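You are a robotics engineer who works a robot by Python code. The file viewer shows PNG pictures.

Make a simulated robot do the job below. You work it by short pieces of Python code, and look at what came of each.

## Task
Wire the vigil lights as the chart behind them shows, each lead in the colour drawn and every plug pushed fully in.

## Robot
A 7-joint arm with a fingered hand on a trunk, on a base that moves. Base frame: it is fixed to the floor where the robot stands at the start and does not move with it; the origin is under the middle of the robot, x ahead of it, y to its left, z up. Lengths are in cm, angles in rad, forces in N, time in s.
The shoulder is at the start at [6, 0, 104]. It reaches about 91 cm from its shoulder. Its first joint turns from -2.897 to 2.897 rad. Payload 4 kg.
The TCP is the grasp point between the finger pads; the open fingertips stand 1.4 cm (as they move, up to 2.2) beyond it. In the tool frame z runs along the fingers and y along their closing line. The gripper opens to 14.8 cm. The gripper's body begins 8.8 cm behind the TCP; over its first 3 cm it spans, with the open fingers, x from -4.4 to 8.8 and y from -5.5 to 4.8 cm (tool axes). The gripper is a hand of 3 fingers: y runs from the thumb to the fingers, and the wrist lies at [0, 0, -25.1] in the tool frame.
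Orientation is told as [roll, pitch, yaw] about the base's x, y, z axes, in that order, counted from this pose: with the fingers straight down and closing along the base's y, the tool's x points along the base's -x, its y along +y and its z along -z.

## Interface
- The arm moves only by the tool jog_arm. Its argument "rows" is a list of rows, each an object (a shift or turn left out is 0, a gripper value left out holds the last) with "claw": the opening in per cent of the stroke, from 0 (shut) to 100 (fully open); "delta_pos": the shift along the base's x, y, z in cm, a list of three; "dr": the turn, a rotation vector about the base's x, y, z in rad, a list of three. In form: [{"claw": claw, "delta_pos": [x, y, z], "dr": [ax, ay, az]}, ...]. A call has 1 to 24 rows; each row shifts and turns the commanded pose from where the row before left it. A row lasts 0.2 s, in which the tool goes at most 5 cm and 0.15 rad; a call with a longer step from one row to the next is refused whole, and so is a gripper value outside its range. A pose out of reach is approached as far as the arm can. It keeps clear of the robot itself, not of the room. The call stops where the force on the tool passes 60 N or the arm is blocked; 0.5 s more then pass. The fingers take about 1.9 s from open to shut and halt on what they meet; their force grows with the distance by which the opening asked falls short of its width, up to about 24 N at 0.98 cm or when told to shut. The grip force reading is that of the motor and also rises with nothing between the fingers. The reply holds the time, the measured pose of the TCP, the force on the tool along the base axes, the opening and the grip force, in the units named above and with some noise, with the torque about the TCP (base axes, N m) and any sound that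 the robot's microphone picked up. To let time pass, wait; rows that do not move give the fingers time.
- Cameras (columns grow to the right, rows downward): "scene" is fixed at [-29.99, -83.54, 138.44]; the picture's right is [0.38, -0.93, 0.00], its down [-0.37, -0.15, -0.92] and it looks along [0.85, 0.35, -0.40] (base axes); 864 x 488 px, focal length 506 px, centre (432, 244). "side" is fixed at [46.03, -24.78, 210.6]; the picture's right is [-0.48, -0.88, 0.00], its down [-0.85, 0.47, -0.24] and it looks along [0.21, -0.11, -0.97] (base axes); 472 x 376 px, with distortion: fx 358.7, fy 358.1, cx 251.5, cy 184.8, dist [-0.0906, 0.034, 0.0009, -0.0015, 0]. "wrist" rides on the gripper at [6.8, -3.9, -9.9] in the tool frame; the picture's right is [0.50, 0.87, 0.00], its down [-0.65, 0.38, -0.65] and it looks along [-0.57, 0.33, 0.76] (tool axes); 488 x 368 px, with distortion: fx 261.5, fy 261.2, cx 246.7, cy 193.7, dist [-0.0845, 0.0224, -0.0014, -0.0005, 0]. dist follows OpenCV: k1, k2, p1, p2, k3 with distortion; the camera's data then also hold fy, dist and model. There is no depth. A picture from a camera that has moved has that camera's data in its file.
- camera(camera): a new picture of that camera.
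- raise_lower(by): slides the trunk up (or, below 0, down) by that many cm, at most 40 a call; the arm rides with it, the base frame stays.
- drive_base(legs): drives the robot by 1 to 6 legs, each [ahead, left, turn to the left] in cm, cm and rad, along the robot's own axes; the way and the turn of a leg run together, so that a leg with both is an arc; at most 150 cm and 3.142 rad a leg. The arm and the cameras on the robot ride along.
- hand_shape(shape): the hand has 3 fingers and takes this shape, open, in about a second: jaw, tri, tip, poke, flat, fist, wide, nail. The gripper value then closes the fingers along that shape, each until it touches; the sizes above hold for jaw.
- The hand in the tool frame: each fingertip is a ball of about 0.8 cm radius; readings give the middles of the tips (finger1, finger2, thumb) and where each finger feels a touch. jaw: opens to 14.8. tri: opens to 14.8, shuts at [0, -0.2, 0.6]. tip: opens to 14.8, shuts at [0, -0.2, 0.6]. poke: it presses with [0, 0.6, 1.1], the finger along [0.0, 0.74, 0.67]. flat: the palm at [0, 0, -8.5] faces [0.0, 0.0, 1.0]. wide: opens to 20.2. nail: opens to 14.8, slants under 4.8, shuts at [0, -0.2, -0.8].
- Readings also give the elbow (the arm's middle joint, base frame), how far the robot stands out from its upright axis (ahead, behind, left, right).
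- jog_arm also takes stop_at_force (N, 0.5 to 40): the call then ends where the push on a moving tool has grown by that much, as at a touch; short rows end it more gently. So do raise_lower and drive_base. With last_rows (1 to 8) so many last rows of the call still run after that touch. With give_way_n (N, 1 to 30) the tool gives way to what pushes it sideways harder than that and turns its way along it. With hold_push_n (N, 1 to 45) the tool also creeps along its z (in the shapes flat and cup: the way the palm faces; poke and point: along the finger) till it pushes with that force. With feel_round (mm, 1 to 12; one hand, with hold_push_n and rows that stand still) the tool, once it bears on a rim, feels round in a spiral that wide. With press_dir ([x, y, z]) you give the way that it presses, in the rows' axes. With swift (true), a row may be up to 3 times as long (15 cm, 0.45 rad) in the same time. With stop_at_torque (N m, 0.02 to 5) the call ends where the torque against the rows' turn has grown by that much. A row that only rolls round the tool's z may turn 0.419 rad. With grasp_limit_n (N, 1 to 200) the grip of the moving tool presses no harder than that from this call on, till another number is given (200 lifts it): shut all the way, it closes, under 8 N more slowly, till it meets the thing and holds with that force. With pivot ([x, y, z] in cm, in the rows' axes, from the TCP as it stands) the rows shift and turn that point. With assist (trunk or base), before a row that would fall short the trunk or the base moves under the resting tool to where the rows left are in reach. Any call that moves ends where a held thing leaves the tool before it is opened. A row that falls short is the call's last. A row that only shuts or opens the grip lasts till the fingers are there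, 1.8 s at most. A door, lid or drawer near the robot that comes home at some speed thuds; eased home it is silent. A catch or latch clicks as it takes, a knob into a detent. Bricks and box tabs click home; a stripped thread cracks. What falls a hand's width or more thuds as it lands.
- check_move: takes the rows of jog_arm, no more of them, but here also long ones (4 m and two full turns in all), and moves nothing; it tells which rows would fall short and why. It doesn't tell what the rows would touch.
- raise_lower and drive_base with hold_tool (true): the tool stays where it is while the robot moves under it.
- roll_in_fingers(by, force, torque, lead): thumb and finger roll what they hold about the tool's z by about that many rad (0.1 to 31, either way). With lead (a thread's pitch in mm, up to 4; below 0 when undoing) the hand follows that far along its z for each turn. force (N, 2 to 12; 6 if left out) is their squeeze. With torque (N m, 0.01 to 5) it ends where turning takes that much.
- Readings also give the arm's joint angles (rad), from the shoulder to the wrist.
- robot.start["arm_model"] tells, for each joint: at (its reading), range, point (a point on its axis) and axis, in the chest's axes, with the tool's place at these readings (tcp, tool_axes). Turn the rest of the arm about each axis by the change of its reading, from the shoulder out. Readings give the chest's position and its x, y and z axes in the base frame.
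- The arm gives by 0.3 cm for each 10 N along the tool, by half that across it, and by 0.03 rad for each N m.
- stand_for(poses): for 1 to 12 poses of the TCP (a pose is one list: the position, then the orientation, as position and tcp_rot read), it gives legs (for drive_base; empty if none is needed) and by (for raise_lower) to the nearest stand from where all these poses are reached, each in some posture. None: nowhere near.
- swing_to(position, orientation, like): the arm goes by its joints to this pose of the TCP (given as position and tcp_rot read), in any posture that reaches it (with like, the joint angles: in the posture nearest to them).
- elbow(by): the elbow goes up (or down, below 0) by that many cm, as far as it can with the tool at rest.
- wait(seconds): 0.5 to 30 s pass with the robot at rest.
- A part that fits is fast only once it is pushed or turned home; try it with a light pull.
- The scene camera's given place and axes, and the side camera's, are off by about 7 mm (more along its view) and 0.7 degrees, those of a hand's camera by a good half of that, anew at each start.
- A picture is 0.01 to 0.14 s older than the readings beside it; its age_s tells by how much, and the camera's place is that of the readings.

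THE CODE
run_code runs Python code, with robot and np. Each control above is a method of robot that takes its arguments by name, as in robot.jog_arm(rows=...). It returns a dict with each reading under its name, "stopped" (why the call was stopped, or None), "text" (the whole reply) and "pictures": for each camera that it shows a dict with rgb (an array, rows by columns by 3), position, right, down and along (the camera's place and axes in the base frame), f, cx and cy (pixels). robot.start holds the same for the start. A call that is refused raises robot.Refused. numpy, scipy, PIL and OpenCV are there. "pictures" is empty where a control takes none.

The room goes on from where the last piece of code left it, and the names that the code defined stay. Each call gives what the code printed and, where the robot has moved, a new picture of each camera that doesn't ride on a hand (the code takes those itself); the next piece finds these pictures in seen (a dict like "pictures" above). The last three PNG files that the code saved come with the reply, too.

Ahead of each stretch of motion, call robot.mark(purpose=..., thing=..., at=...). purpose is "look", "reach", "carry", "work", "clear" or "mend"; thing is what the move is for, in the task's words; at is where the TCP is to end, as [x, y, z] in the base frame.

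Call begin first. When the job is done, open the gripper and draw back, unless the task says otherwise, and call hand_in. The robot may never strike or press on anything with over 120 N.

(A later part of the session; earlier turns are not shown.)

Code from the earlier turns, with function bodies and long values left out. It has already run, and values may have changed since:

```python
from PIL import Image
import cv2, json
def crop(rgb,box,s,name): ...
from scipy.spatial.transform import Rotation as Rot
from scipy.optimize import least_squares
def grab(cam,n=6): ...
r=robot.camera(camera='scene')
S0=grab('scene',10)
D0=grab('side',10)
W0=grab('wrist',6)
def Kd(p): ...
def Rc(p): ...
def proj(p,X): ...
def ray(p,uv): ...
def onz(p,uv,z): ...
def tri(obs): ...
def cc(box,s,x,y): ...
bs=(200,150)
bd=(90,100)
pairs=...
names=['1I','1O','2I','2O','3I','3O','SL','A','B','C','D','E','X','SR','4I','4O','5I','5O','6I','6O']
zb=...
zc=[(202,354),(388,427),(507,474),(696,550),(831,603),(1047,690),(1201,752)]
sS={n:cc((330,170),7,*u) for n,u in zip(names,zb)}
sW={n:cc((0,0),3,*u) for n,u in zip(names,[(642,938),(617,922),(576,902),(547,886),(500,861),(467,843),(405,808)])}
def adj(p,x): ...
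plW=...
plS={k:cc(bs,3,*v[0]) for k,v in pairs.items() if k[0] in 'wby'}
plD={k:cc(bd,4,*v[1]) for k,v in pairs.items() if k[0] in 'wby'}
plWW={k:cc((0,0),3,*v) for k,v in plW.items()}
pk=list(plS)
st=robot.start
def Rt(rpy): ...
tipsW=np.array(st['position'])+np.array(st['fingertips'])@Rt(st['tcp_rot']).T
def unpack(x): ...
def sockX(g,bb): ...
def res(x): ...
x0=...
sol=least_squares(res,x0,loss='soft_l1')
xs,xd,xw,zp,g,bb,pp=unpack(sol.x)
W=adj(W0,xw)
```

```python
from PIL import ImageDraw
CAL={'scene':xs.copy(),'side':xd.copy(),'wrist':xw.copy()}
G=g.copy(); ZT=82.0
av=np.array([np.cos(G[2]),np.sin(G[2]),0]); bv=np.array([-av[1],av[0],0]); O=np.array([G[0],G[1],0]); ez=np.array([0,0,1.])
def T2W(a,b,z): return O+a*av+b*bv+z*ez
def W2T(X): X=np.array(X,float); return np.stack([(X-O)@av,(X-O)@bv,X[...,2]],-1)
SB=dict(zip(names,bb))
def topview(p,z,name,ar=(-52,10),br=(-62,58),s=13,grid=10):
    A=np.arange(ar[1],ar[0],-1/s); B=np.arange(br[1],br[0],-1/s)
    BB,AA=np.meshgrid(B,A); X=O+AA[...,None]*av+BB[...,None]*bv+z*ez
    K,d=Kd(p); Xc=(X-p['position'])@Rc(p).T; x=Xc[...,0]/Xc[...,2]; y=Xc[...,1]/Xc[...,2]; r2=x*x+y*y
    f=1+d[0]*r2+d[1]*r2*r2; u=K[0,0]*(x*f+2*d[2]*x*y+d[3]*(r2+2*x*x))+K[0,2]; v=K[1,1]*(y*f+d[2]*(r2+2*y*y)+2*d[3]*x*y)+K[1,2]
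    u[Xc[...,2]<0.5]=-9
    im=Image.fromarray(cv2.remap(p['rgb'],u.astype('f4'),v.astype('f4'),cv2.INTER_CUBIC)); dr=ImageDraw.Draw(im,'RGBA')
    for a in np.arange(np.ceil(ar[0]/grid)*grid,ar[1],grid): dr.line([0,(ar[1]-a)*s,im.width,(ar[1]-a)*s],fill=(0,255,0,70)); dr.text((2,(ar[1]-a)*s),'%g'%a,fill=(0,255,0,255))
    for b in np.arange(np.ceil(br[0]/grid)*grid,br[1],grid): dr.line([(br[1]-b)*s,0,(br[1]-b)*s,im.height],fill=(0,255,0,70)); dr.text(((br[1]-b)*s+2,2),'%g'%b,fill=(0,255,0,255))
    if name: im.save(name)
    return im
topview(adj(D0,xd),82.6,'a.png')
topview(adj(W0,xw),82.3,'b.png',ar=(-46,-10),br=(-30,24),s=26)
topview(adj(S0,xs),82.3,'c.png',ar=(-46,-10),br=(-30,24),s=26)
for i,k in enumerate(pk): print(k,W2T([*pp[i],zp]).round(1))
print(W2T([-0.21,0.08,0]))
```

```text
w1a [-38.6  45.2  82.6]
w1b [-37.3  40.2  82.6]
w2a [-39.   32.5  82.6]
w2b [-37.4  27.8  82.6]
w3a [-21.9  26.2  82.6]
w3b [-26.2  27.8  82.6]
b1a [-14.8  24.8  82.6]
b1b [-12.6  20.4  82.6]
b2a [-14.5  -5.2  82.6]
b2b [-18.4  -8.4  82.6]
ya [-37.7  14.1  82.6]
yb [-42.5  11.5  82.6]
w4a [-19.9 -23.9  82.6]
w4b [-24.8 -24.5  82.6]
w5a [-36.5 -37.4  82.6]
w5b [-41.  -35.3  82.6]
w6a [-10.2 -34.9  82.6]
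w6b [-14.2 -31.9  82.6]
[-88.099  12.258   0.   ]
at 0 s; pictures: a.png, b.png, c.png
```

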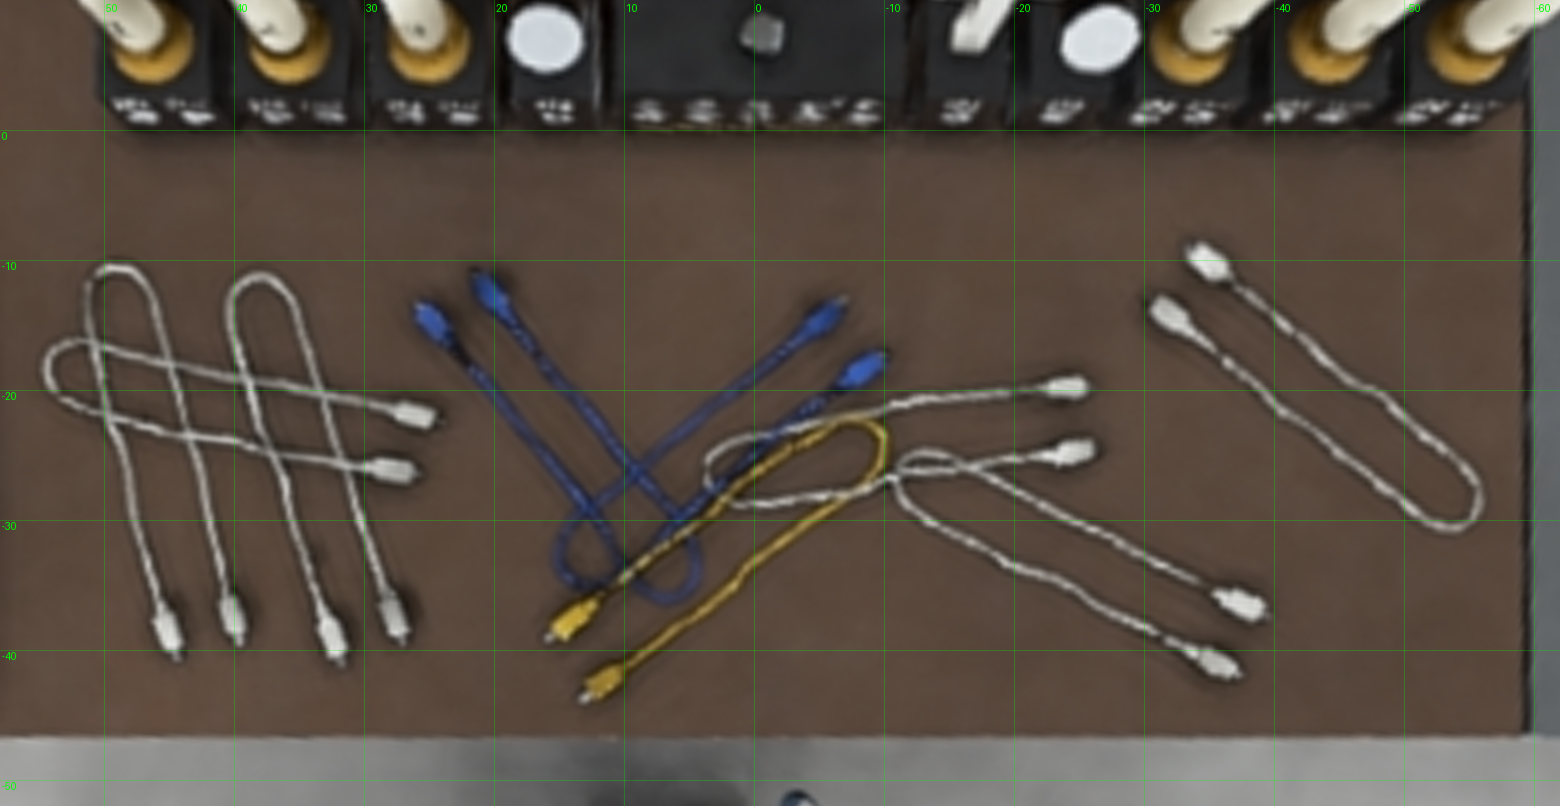

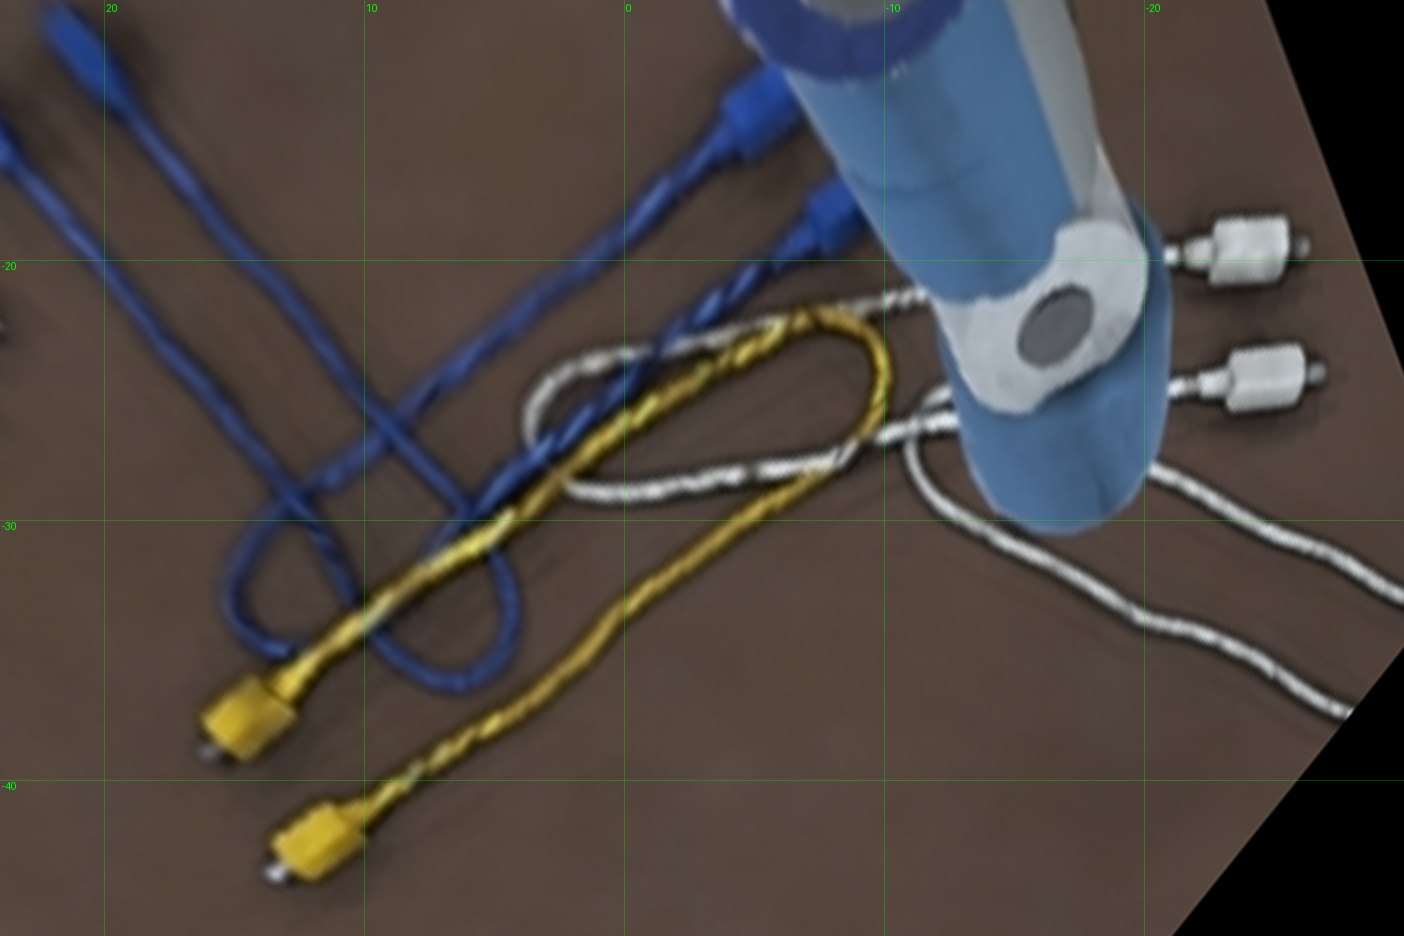

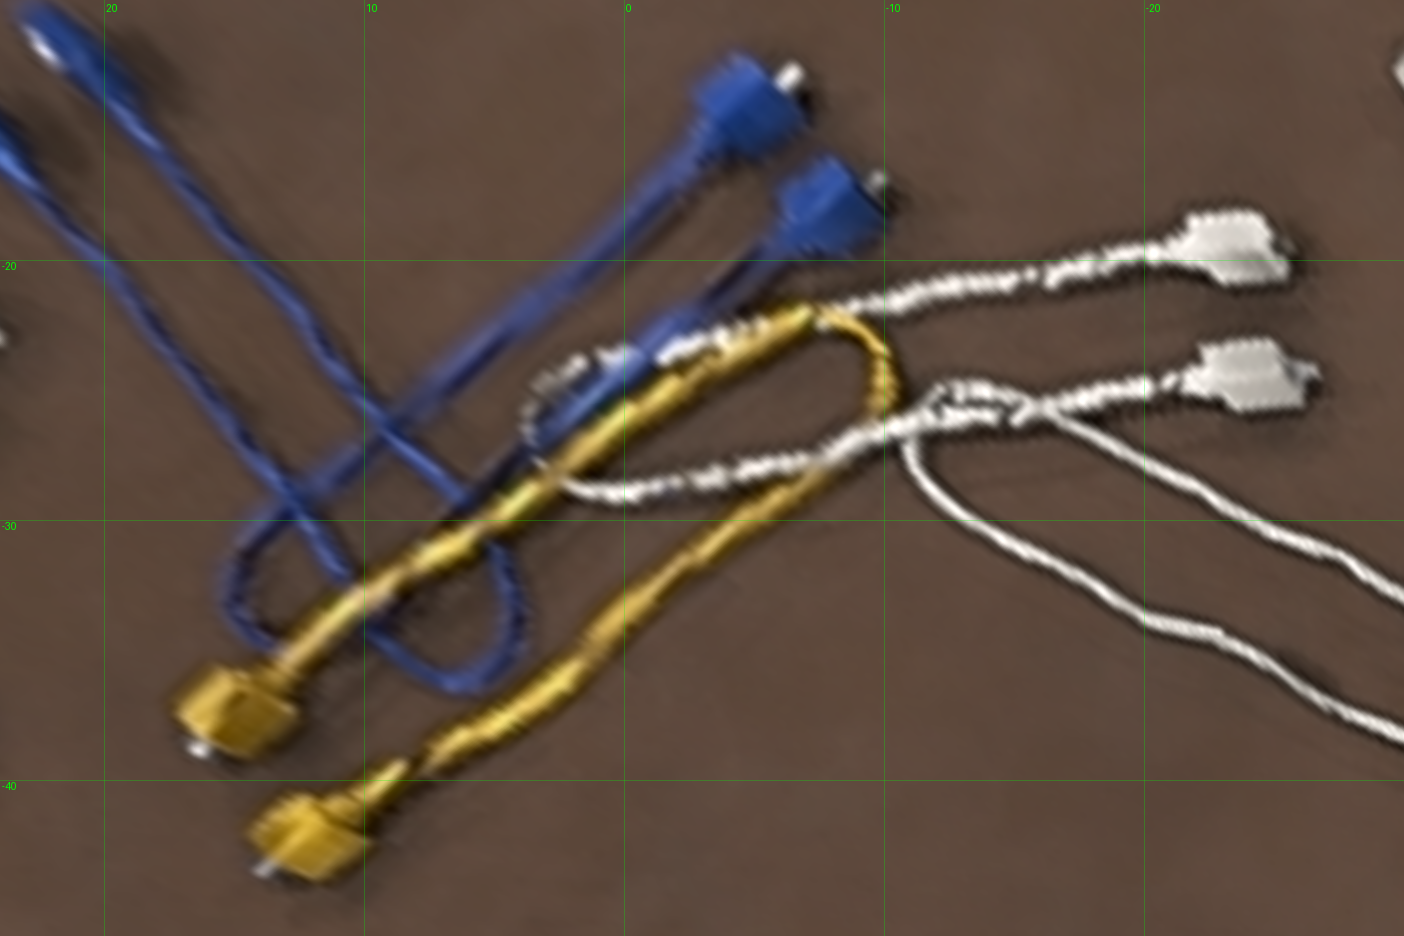

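```python
ST={'r':robot.start}
def upd(r,show=True):
    ST['r']=r
    if show:
        R=Rt(r['tcp_rot']); ps,th,ro=hdg(R)
        print('t',r['clock'],'stop',r['stopped'],'| pinch',W2T(np.array(r['position'])+R@PIN).round(2),'psi %.1f th %.1f roll %.1f'%(ps,th,ro),'| F(abz)',np.round([np.dot(r['contact_force'],v) for v in (av,bv,ez)],1),'w',r['width'],'gf',r['grasp_force'],'q',np.round(r['joint angles'],2))
        ex=[k for k in r if k not in robot.start and k not in('pictures',)]
        for k in ex: print('  ',k,r[k])
    return r
UT=np.array([np.sqrt(3)/2,.5,0]); ZZ=np.array([0,0,1.]); LT=np.cross(UT,ZZ)
PIN=-0.82*UT+0.6*ZZ
def Rg(ps,th,ro=0):
    ps,th=np.radians([ps,th]); d=np.cos(ps)*av+np.sin(ps)*bv; zt=d*np.sin(th)-ez*np.cos(th); u=d*np.cos(th)+ez*np.sin(th); l=np.cross(ez,d)
    return Rot.from_rotvec(d*np.radians(ro)).as_matrix()@np.c_[u,l,zt]@np.c_[UT,LT,ZZ].T
def hdg(R):
    l=R@LT; d=np.cross(l,ez); d/=np.linalg.norm(d); ro=np.arcsin(l[2]); R2=Rot.from_rotvec(-d*ro).as_matrix()@R; zt=R2[:,2]
    return np.degrees(np.arctan2(d@bv,d@av)),np.degrees(np.arctan2(zt@d,-zt[2])),np.degrees(ro)
def drive_to(a,b,h=None):
    h=G[2] if h is None else h
    x,y,h0=ST['r']['robot x, y, heading']; d=T2W(a,b,0)[:2]-[x,y]; dh=h-h0; m=h0+dh/2
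    v=np.array([[np.cos(m),np.sin(m)],[-np.sin(m),np.cos(m)]])@d/np.sinc(dh/2/np.pi)
    return [[float(v[0]),float(v[1]),float(dh)]]
legs=drive_to(-80.5,32); print(legs)
robot.mark(purpose='reach',thing='blue lead',at=[float(v) for v in T2W(-56.7,0.2,113.3)])
r=upd(robot.drive_base(legs=legs)); print(r['text']); print(W2T([*r['robot x, y, heading'][:2],0]))
```

```text
[[11.38957667133295, 17.989259721391775, -0.39402888867471364]]
t 1.8 stop None | pinch [-55.84  -0.38 112.76] psi 150.3 th -0.0 roll 0.0 | F(abz) [ 0.3  0.  -0.4] w 14.77 gf 0.0 q [-0.66 -0.3  -1.44  1.66 -0.29  1.52 -2.33]
clock: 1.8
position: [24.18, -23.37, 113.36]
tcp_rot: [-0.001, 0.0, -0.391]
contact_force: [0.3, -0.1, -0.4]
torque: [-0.03, 0.05, -0.01]
width: 14.77
grasp_force: 0.0
shape: jaw
fingertips: [[7.12, 4.06, 0.6], [-7.01, 4.06, 0.59], [-0.07, -8.21, 0.66]]
joint angles: [-0.663, -0.295, -1.442, 1.656, -0.293, 1.524, -2.332]
elbow: [12.15, 6.85, 136.72]
trunk travel left (down, up): [-47.5, 11.5]
robot x, y, heading: [14.44, 14.96, -0.392]
stands out: [32.0, 33.2, 32.1, 40.8]
chest position: [14.42, 15.06, 104.03]
chest axes: [[0.9242, -0.3819, -0.0002], [0.3819, 0.9242, -0.0003], [0.0003, 0.0002, 1.0]]
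[-80.323  31.637   0.   ]
at 2 s; pictures: scene, side
```

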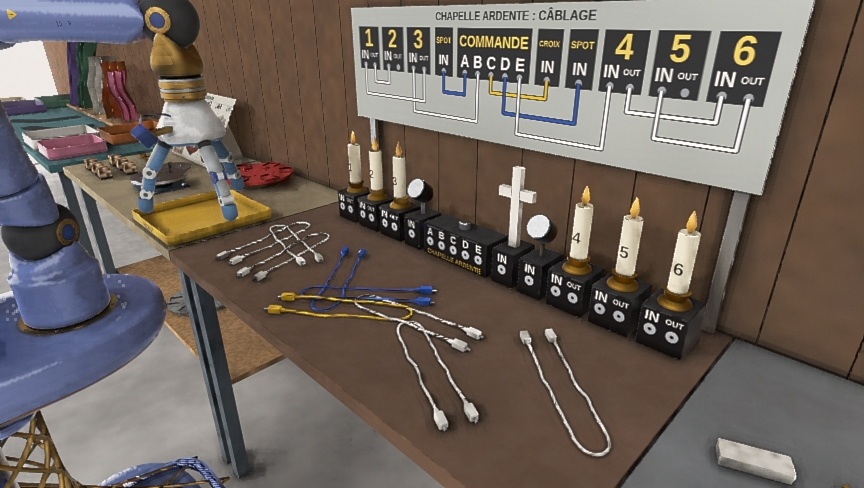

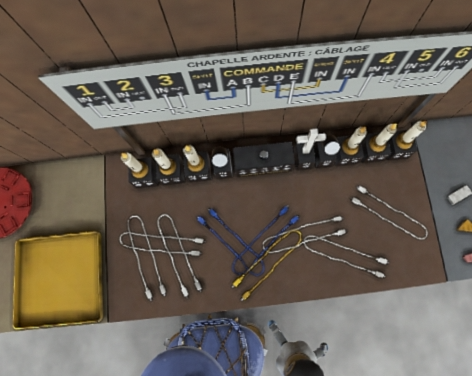

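```python
from scipy.interpolate import PchipInterpolator
AM=robot.start['arm_model']; q0=np.array(AM['at']); QR=np.array(AM['range']); JP=np.array(AM['point']); JA=np.array(AM['axis']); JA/=np.linalg.norm(JA,axis=1)[:,None]
def fk(q,ch=None):
    r=ST['r']; cp,ca=(np.array(r['chest position']),np.array(r['chest axes']).T) if ch is None else ch
    R=ca.copy(); t=cp.copy(); pts=[]; axs=[]
    for i in range(7):
        pts.append(R@JP[i]+t); axs.append(R@JA[i])
        Ri=Rot.from_rotvec(JA[i]*(q[i]-q0[i])).as_matrix(); t=t+R@(JP[i]-Ri@JP[i]); R=R@Ri
    return R@np.array(AM['tcp'])+t,R@np.array(AM['tool_axes']).T,np.array(pts),np.array(axs)
def ik_track(q,p,R,ch=None,it=12):
    q=np.array(q,float)
    for _ in range(it):
        pp_,RR,pts,axs=fk(q,ch); e=np.r_[(p-pp_)/30,Rot.from_matrix(R@RR.T).as_rotvec()]
        if np.linalg.norm(e)<1e-4: break
        J=np.r_[np.cross(axs,pp_-pts).T/30,axs.T]; dq=J.T@np.linalg.solve(J@J.T+1e-4*np.eye(6),e); q=np.clip(q+dq*min(1,.3/np.abs(dq).max()),QR[:,0],QR[:,1])
    return q,np.linalg.norm(e)
print(fk(ST['r']['joint angles'])[0])
def cur():
    r=ST['r']; R=Rt(r['tcp_rot']); return np.array(r['position']),R
def curw():
    p,R=cur(); return np.r_[W2T(p+R@PIN),hdg(R)]
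def pose(w):
    R=Rg(*w[3:6]); return T2W(*w[:3])-R@PIN,R
def plan(wps,start=None,vp=4.2,vr=0.14,ease=True,n=None,claw=None):
    # wps: (a,b,z,psi,theta[,roll]) of the pinch point; smooth path through them
    w0=curw() if start is None else np.r_[start,[0]*(6-len(start))]
    Wp=np.array([w0]+[np.r_[w,[0]*(6-len(w))] for w in wps],float)
    for i in range(1,len(Wp)):
        pass
    Wp[0,3]+=360*np.round((ST.get('psi',Wp[0,3])-Wp[0,3])/360) if start is None else 0
    seg=[max(np.linalg.norm(Wp[i+1,:3]-Wp[i,:3])/vp,np.radians(np.linalg.norm(Wp[i+1,3:]-Wp[i,3:]))/vr,1e-3) for i in range(len(Wp)-1)]
    s=np.r_[0,np.cumsum(seg)]; f=PchipInterpolator(s,Wp) ; ss=np.linspace(0,s[-1],400); Q=f(ss)
    PS=[pose(w) for w in Q]; c=[0]
    for i in range(399): c.append(c[-1]+max(np.linalg.norm(PS[i+1][0]-PS[i][0])/vp,np.linalg.norm(Rot.from_matrix(PS[i+1][1]@PS[i][1].T).as_rotvec())/vr)+1e-9)
    c=np.array(c); N=n or max(1,int(np.ceil(c[-1]+(1 if ease and c[-1]>1 else 0))))
    wt=np.ones(N)
    if ease and N>2: wt[0]=wt[-1]=.5
    tt=np.r_[0,np.cumsum(wt)]/wt.sum()*c[-1]; Q=f(np.interp(tt,c,ss)); PS=[pose(w) for w in Q]
    rows=[{'delta_pos':[float(v) for v in PS[i+1][0]-PS[i][0]],'dr':[float(v) for v in Rot.from_matrix(PS[i+1][1]@PS[i][1].T).as_rotvec()]} for i in range(N)]
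    if claw is not None: rows[0]['claw']=float(claw)
    return rows,Q
def simq(Q,q=None,ch=None,pr=True):
    q=np.array(ST['r']['joint angles']) if q is None else q
    for i,w in enumerate(Q):
        q,e=ik_track(q,*pose(w),ch)
        if pr and (i%3==0 or i==len(Q)-1 or e>1e-3): print(i,np.round(w,1),q.round(2),'%.3f'%e,'elb',W2T(fk(q,ch)[2][3]).round(0))
    return q
W1=grab('wrist',4)
ST['psi']=150
TH=52
d=np.array([np.cos(np.radians(37)),np.sin(np.radians(37))]); gp=np.array([-12.6,20.4])-0.6*d
rows,Q=plan([(*(gp-2.5*d),88,37,TH)],claw=19); print(len(rows)); q=simq(Q)
rows2,Q2=plan([(*gp,83,37,TH),(*gp,87,30,TH),(-5,8,86,0,TH),(-2,8,86,0,TH)],start=Q[-1]); q=simq(Q2,q)
print(robot.check_move(rows=rows)['text'])
def coarse(Q,k=2):
    idx=list(range(0,len(Q),k)); idx+=[len(Q)-1] if idx[-1]!=len(Q)-1 else []
    PS=[pose(Q[i]) for i in idx]
    return [{'delta_pos':[float(v) for v in PS[i+1][0]-PS[i][0]],'dr':[float(v) for v in Rot.from_matrix(PS[i+1][1]@PS[i][1].T).as_rotvec()]} for i in range(len(PS)-1)]
rr=robot.check_move(rows=coarse(np.r_[Q,Q2[1:]])); print(rr)
crop(W1['rgb'],(0,0,488,368),3,'a.png')
```

```text
[ 24.216 -23.365 113.39 ]
17
0 [-55.8  -0.4 112.8 150.3  -0.    0. ] [-0.67 -0.3  -1.45  1.66 -0.29  1.53 -2.33] 0.000 elb [-79.  23. 136.]
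3 [-49.5   2.6 108.9 132.6   8.1   0. ] [-1.29 -0.34 -1.88  1.6  -0.29  1.57 -1.83] 0.000 elb [-74.  19. 135.]
6 [-41.8   6.1 104.2 111.3  17.9   0. ] [-1.69 -0.57 -2.08  1.47 -0.27  1.6  -1.28] 0.000 elb [-69.  13. 132.]
9 [-34.2   9.7  99.6  90.1  27.6   0. ] [-1.87 -0.73 -2.18  1.39 -0.14  1.49 -0.89] 0.000 elb [-64.  10. 128.]
12 [-26.5  13.2  95.   68.9  37.4   0. ] [-1.94 -0.85 -2.23  1.42  0.01  1.19 -0.63] 0.000 elb [-62.   8. 125.]
15 [-18.9  16.8  90.3  47.6  47.1   0. ] [-1.97 -0.94 -2.22  1.57  0.17  0.72 -0.48] 0.000 elb [-61.   7. 122.]
17 [-15.1  18.5  88.   37.   52.    0. ] [-1.99 -1.02 -2.2   1.65  0.24  0.43 -0.45] 0.000 elb [-59.   6. 120.]
0 [-15.1  18.5  88.   37.   52.    0. ] [-1.99 -1.02 -2.2   1.65  0.24  0.43 -0.45] 0.000 elb [-59.   6. 120.]
3 [-13.1  20.   86.9  30.6  52.    0. ] [-2.06 -1.01 -2.22  1.69  0.28  0.26 -0.39] 0.000 elb [-58.   7. 120.]
6 [-9.7 12.5 86.4  8.4 52.   0. ] [-2.14 -0.98 -2.34  1.64  0.42  0.   -0.23] 0.000 elb [-56.   9. 121.]
8 [-4.  8. 86.  0. 52.  0.] [-2.37 -1.01 -2.57  1.36  0.51  0.07 -0.1 ] 0.047 elb [-51.  12. 119.]
9 [-2.  8. 86.  0. 52.  0.] [-2.43 -1.04 -2.57  1.26  0.42  0.11  0.03] 0.162 elb [-50.  13. 118.]
every row is in reach
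fingertips at the last pose, as now bent (base frame): [[75.0, -21.0, 95.1], [69.4, -29.7, 85.4], [65.9, -15.9, 85.4]]
{'stopped': None, 'text': 'every row is in reach\nfingertips at the last pose, as now bent (base frame): [[82.8, -39.3, 93.1], [73.0, -42.9, 83.4], [78.5, -29.8, 83.4]]', 'every row is in reach': '', 'fingertips at the last pose, as now bent (base frame)': [[82.8, -39.3, 93.1], [73.0, -42.9, 83.4], [78.5, -29.8, 83.4]], 'pictures': {}}
at 2 s; pictures: scene, side, a.png
```

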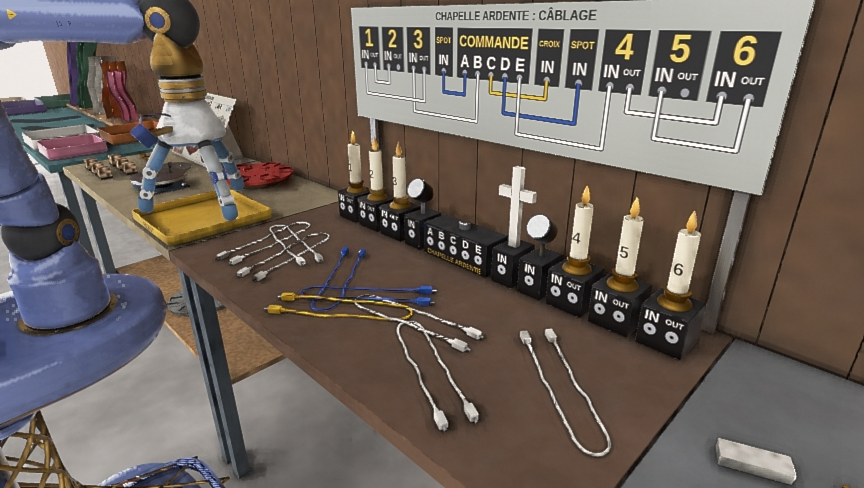

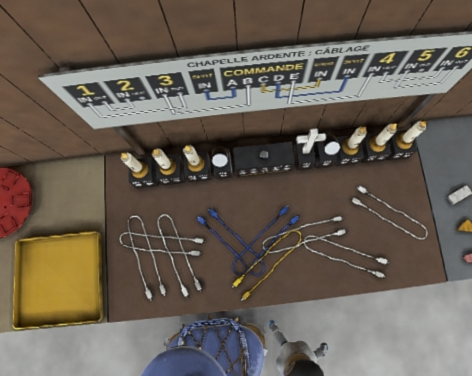

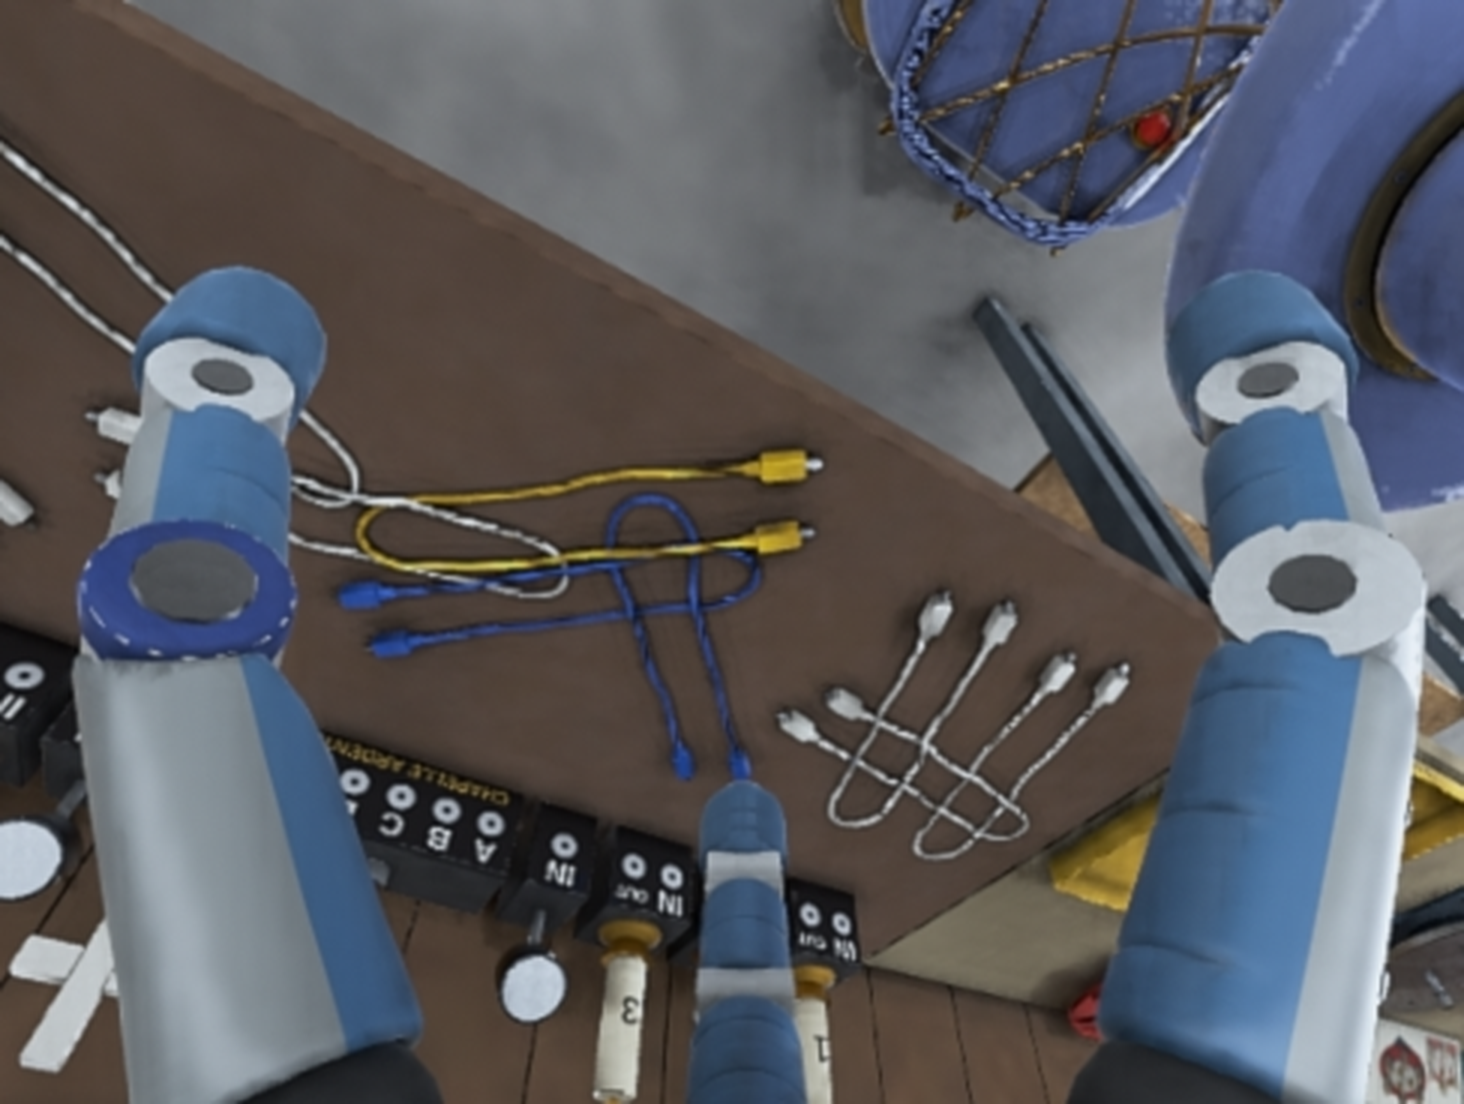

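```python
def rpy(R): return [float(v) for v in Rot.from_matrix(R@np.diag([-1,1,-1.])).as_euler('xyz')]
def ik_like(w,like,ch=None,wt=(1,1,1,0,.3,.0,.3)):
    p,R=pose(w); like=np.array(like,float)
    def f(q):
        a,b,_,_=fk(q,ch); return np.r_[(a-p)*3,Rot.from_matrix(b@R.T).as_rotvec()*100,(q-like)*np.array(wt)*.3]
    s=least_squares(f,np.clip(like,QR[:,0]+.01,QR[:,1]-.01),bounds=(QR[:,0],QR[:,1])); return s.x,np.linalg.norm(s.fun[:6])
def jpath(qa,qb,ch=None,n=9):
    for t in np.linspace(0,1,n):
        q=qa+(qb-qa)*t; p,R,pts,_=fk(q,ch); print('%.2f'%t,'tcp',W2T(p).round(1),np.round(hdg(R)),'wrist',W2T(pts[5]).round(0),'elb',W2T(pts[3]).round(0))
qa=np.array(ST['r']['joint angles'])
wv=(-22,15,96,45,45,0)
for like in ([.6,.8,.3,1.6,0,.5,0],[1,.8,.8,1.6,0,.5,0],[.2,.8,-.2,1.6,0,.5,0]):
    qb,e=ik_like(wv,like); print(qb,e); jpath(qa,qb)
    rows,Qa=plan([(*gp,83,37,TH),(*gp,87,30,TH),(-5,8,86,0,TH),(-2,8,86,0,TH)],start=wv); simq(Qa,qb)
```

```text
[ 0.809  0.574  0.239  1.629  0.811  0.972 -0.832] 0.0004445694333511416
0.00 tcp [-56.5   0.  113.4] [150.  -0.   0.] wrist [-57.   0. 138.] elb [-79.  23. 136.]
0.12 tcp [-51.6   2.8 115.4] [140.  -6.  -1.] wrist [-54.   4. 140.] elb [-77.  26. 137.]
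0.25 tcp [-46.3   5.5 115.4] [131.  -8.  -4.] wrist [-50.   7. 140.] elb [-74.  29. 138.]
0.38 tcp [-41.    8.  113.5] [121.  -7.  -8.] wrist [-46.   9. 138.] elb [-71.  30. 138.]
0.50 tcp [-36.1  10.1 110.1] [109.  -2. -12.] wrist [-41.   9. 135.] elb [-67.  29. 137.]
0.62 tcp [-31.8  11.9 105.9] [ 95.   7. -15.] wrist [-38.   8. 130.] elb [-64.  28. 136.]
0.75 tcp [-28.1  13.4 101.8] [ 79.  19. -15.] wrist [-36.   7. 125.] elb [-61.  25. 134.]
0.88 tcp [-24.9  14.6  98.6] [ 61.  32. -10.] wrist [-35.   5. 119.] elb [-59.  21. 132.]
1.00 tcp [-21.9  15.1  97. ] [45. 45.  0.] wrist [-34.   3. 115.] elb [-59.  17. 130.]
0 [-22.  15.  96.  45.  45.   0.] [ 0.81  0.57  0.24  1.63  0.81  0.97 -0.83] 0.000 elb [-59.  17. 130.]
3 [-17.5  17.5  87.5  44.1  48.5   0. ] [ 0.78  0.79  0.3   1.6   0.92  0.79 -0.98] 0.000 elb [-55.  14. 125.]
6 [-13.1  20.   86.8  31.   52.    0. ] [ 0.78  0.82  0.44  1.68  1.18  0.5  -1.05] 0.000 elb [-54.  14. 125.]
9 [-9.7 12.6 86.4  8.6 52.   0. ] [ 0.87  0.88  0.58  1.64  1.61  0.15 -1.29] 0.000 elb [-55.  12. 123.]
12 [-2.  8. 86.  0. 52.  0.] [ 0.53  0.99  0.18  1.25  1.27  0.25 -0.6 ] 0.000 elb [-48.  17. 119.]
[ 1.186  0.704  0.799  1.629  0.388  0.82  -0.549] 0.00034352734141922486
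0.00 tcp [-56.5   0.  113.4] [150.  -0.   0.] wrist [-57.   0. 138.] elb [-79.  23. 136.]
0.12 tcp [-51.4   2.2 115.8] [140.  -7.   3.] wrist [-53.   5. 141.] elb [-77.  27. 137.]
0.25 tcp [-45.7   4.4 115.2] [130. -11.   3.] wrist [-48.   9. 140.] elb [-73.  29. 138.]
0.38 tcp [-40.2   6.3 111.8] [120. -11.   0.] wrist [-42.  10. 136.] elb [-69.  30. 137.]
0.50 tcp [-35.4   8.1 106.5] [109.  -7.  -4.] wrist [-38.  10. 131.] elb [-65.  28. 136.]
0.62 tcp [-31.6  10.1 100.7] [96.  2. -8.] wrist [-35.   9. 126.] elb [-62.  25. 135.]
0.75 tcp [-28.3  12.4  96.3] [ 80.  14. -10.] wrist [-33.   7. 120.] elb [-60.  21. 133.]
0.88 tcp [-25.1  14.5  94.7] [62. 29. -8.] wrist [-33.   5. 116.] elb [-61.  16. 130.]
1.00 tcp [-21.9  15.1  97. ] [45. 45.  0.] wrist [-34.   3. 115.] elb [-63.  11. 128.]
0 [-22.  15.  96.  45.  45.   0.] [ 1.19  0.7   0.8   1.63  0.39  0.82 -0.55] 0.000 elb [-63.  11. 128.]
3 [-17.5  17.5  87.5  44.1  48.5   0. ] [ 1.09  0.93  0.78  1.6   0.39  0.62 -0.63] 0.000 elb [-59.   8. 122.]
6 [-13.1  20.   86.8  31.   52.    0. ] [ 1.04  0.97  0.85  1.68  0.51  0.29 -0.58] 0.000 elb [-57.   8. 121.]
9 [-9.7 12.6 86.4  8.6 52.   0. ] [ 1.    0.97  0.8   1.64  0.65  0.01 -0.46] 0.000 elb [-56.   9. 121.]
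12 [-2.  8. 86.  0. 52.  0.] [ 0.66  1.03  0.41  1.25  0.79  0.14 -0.28] 0.000 elb [-49.  14. 119.]
[ 0.409  0.582 -0.311  1.629  1.09   1.156 -0.981] 0.0003707869305496566
0.00 tcp [-56.5   0.  113.4] [150.  -0.   0.] wrist [-57.   0. 138.] elb [-79.  23. 136.]
0.12 tcp [-51.9   3.3 114.9] [140.  -4.  -3.] wrist [-54.   3. 140.] elb [-77.  26. 137.]
0.25 tcp [-46.9   6.4 115. ] [131.  -4.  -7.] wrist [-51.   6. 140.] elb [-74.  28. 138.]
0.38 tcp [-41.8   9.2 113.8] [120.  -2. -12.] wrist [-47.   7. 138.] elb [-71.  30. 138.]
0.50 tcp [-37.   11.6 111.3] [108.   4. -16.] wrist [-43.   8. 135.] elb [-67.  30. 137.]
0.62 tcp [-32.5  13.4 108.1] [ 93.  13. -18.] wrist [-40.   7. 131.] elb [-63.  29. 136.]
0.75 tcp [-28.5  14.6 104.3] [ 77.  24. -16.] wrist [-37.   6. 126.] elb [-60.  28. 134.]
0.88 tcp [-24.9  15.2 100.5] [ 61.  35. -10.] wrist [-35.   4. 121.] elb [-57.  25. 133.]
1.00 tcp [-21.9  15.1  97. ] [45. 45.  0.] wrist [-34.   3. 115.] elb [-55.  22. 130.]
0 [-22.  15.  96.  45.  45.   0.] [ 0.41  0.58 -0.31  1.63  1.09  1.16 -0.98] 0.000 elb [-55.  22. 130.]
3 [-17.5  17.5  87.5  44.1  48.5   0. ] [ 0.41  0.78 -0.22  1.6   1.27  1.03 -1.13] 0.000 elb [-51.  21. 125.]
6 [-13.1  20.   86.8  31.   52.    0. ] [ 0.36  0.77 -0.14  1.68  1.54  0.8  -1.16] 0.000 elb [-50.  22. 126.]
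9 [-9.7 12.6 86.4  8.6 52.   0. ] [ 0.36  0.8  -0.14  1.64  1.82  0.55 -1.12] 0.000 elb [-50.  22. 125.]
12 [-2.  8. 86.  0. 52.  0.] [ 0.33  0.99 -0.17  1.25  1.58  0.42 -0.68] 0.000 elb [-46.  22. 119.]
at 2 s; pictures: none, as the robot has not moved
```

```python
def mark(purpose,thing,w):
    robot.mark(purpose=purpose,thing=thing,at=[round(float(v),2) for v in pose(np.r_[w,[0]*(6-len(w))])[0]])
def jog(rows,show=True,**k):
    r=upd(robot.jog_arm(rows=rows,**k),show); return r
def go(wps,claw=None,show=True,vp=4.2,vr=.14,n=None,start=None,ease=True,**k):
    rows,Q=plan(wps,claw=claw,vp=vp,vr=vr,n=n,start=start,ease=ease)
    while len(rows)>24:
        r=jog(rows[:20],False,**k); rows=rows[20:]
        if r['stopped']: return upd(r)
    r=jog(rows,show,**k); ST['psi']=Q[-1][3]; ST['cmd']=Q[-1]; return r
wv=(-22,15,96,45,45,0)
qb,e=ik_like(wv,[1.0,.7,.55,1.6,.5,.8,-.6]); p_,R_=pose(wv)
mark('reach','blue lead',(*gp,82.9,37,TH))
r=upd(robot.swing_to(position=[float(v) for v in p_],orientation=rpy(R_),like=[float(v) for v in qb])); ST['psi']=45
W2=grab('wrist',3)
r=go([(*(gp-2.0*d),87.5,37,TH)],claw=19,n=8)
print(r['text'])
W3=grab('wrist',4); S3=grab('scene',6)
crop(W2['rgb'],(0,0,488,368),3,'a.png'); crop(W3['rgb'],(0,0,488,368),3,'b.png'); crop(S3['rgb'],(240,150,400,280),8,'c.png')
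```

```text
t 4.8 stop None | pinch [-22.03  15.06  95.99] psi 45.1 th 44.7 roll 0.1 | F(abz) [-0.3 -1.   0.1] w 14.77 gf 0.0 q [ 1.02  0.62  0.55  1.63  0.6   0.88 -0.7 ]
t 6.9 stop None | pinch [-14.78  18.98  87.6 ] psi 37.0 th 52.1 roll -0.1 | F(abz) [-0.1  0.8 -0.1] w 3.81 gf 5.7 q [ 0.97  0.88  0.65  1.64  0.78  0.52 -0.85]
   joints allow a turn about the tool's z of [4.014, -3.491]
clock: 6.9
position: [70.06, -21.99, 88.62]
tcp_rot: [0.573, 0.751, -2.136]
contact_force: [0.2, 0.8, -0.1]
torque: [-0.03, -0.04, 0.01]
width: 3.81
grasp_force: 5.7
shape: jaw
fingertips: [[2.16, 1.22, 0.6], [-2.12, 1.25, 0.6], [0.06, -2.9, 0.67]]
joint angles: [0.97, 0.883, 0.654, 1.644, 0.78, 0.517, -0.846]
elbow: [27.98, -14.08, 123.21]
joints allow a turn about the tool's z of: [4.014, -3.491]
trunk travel left (down, up): [-47.5, 11.5]
robot x, y, heading: [14.39, 14.93, -0.39]
stands out: [68.5, 33.2, 32.1, 30.8]
chest position: [14.39, 14.93, 104.08]
chest axes: [[0.9245, -0.3813, 0.0001], [0.3813, 0.9245, 0.0], [-0.0001, 0.0, 1.0]]
at 7 s; pictures: scene, side, a.png, b.png, c.png
```

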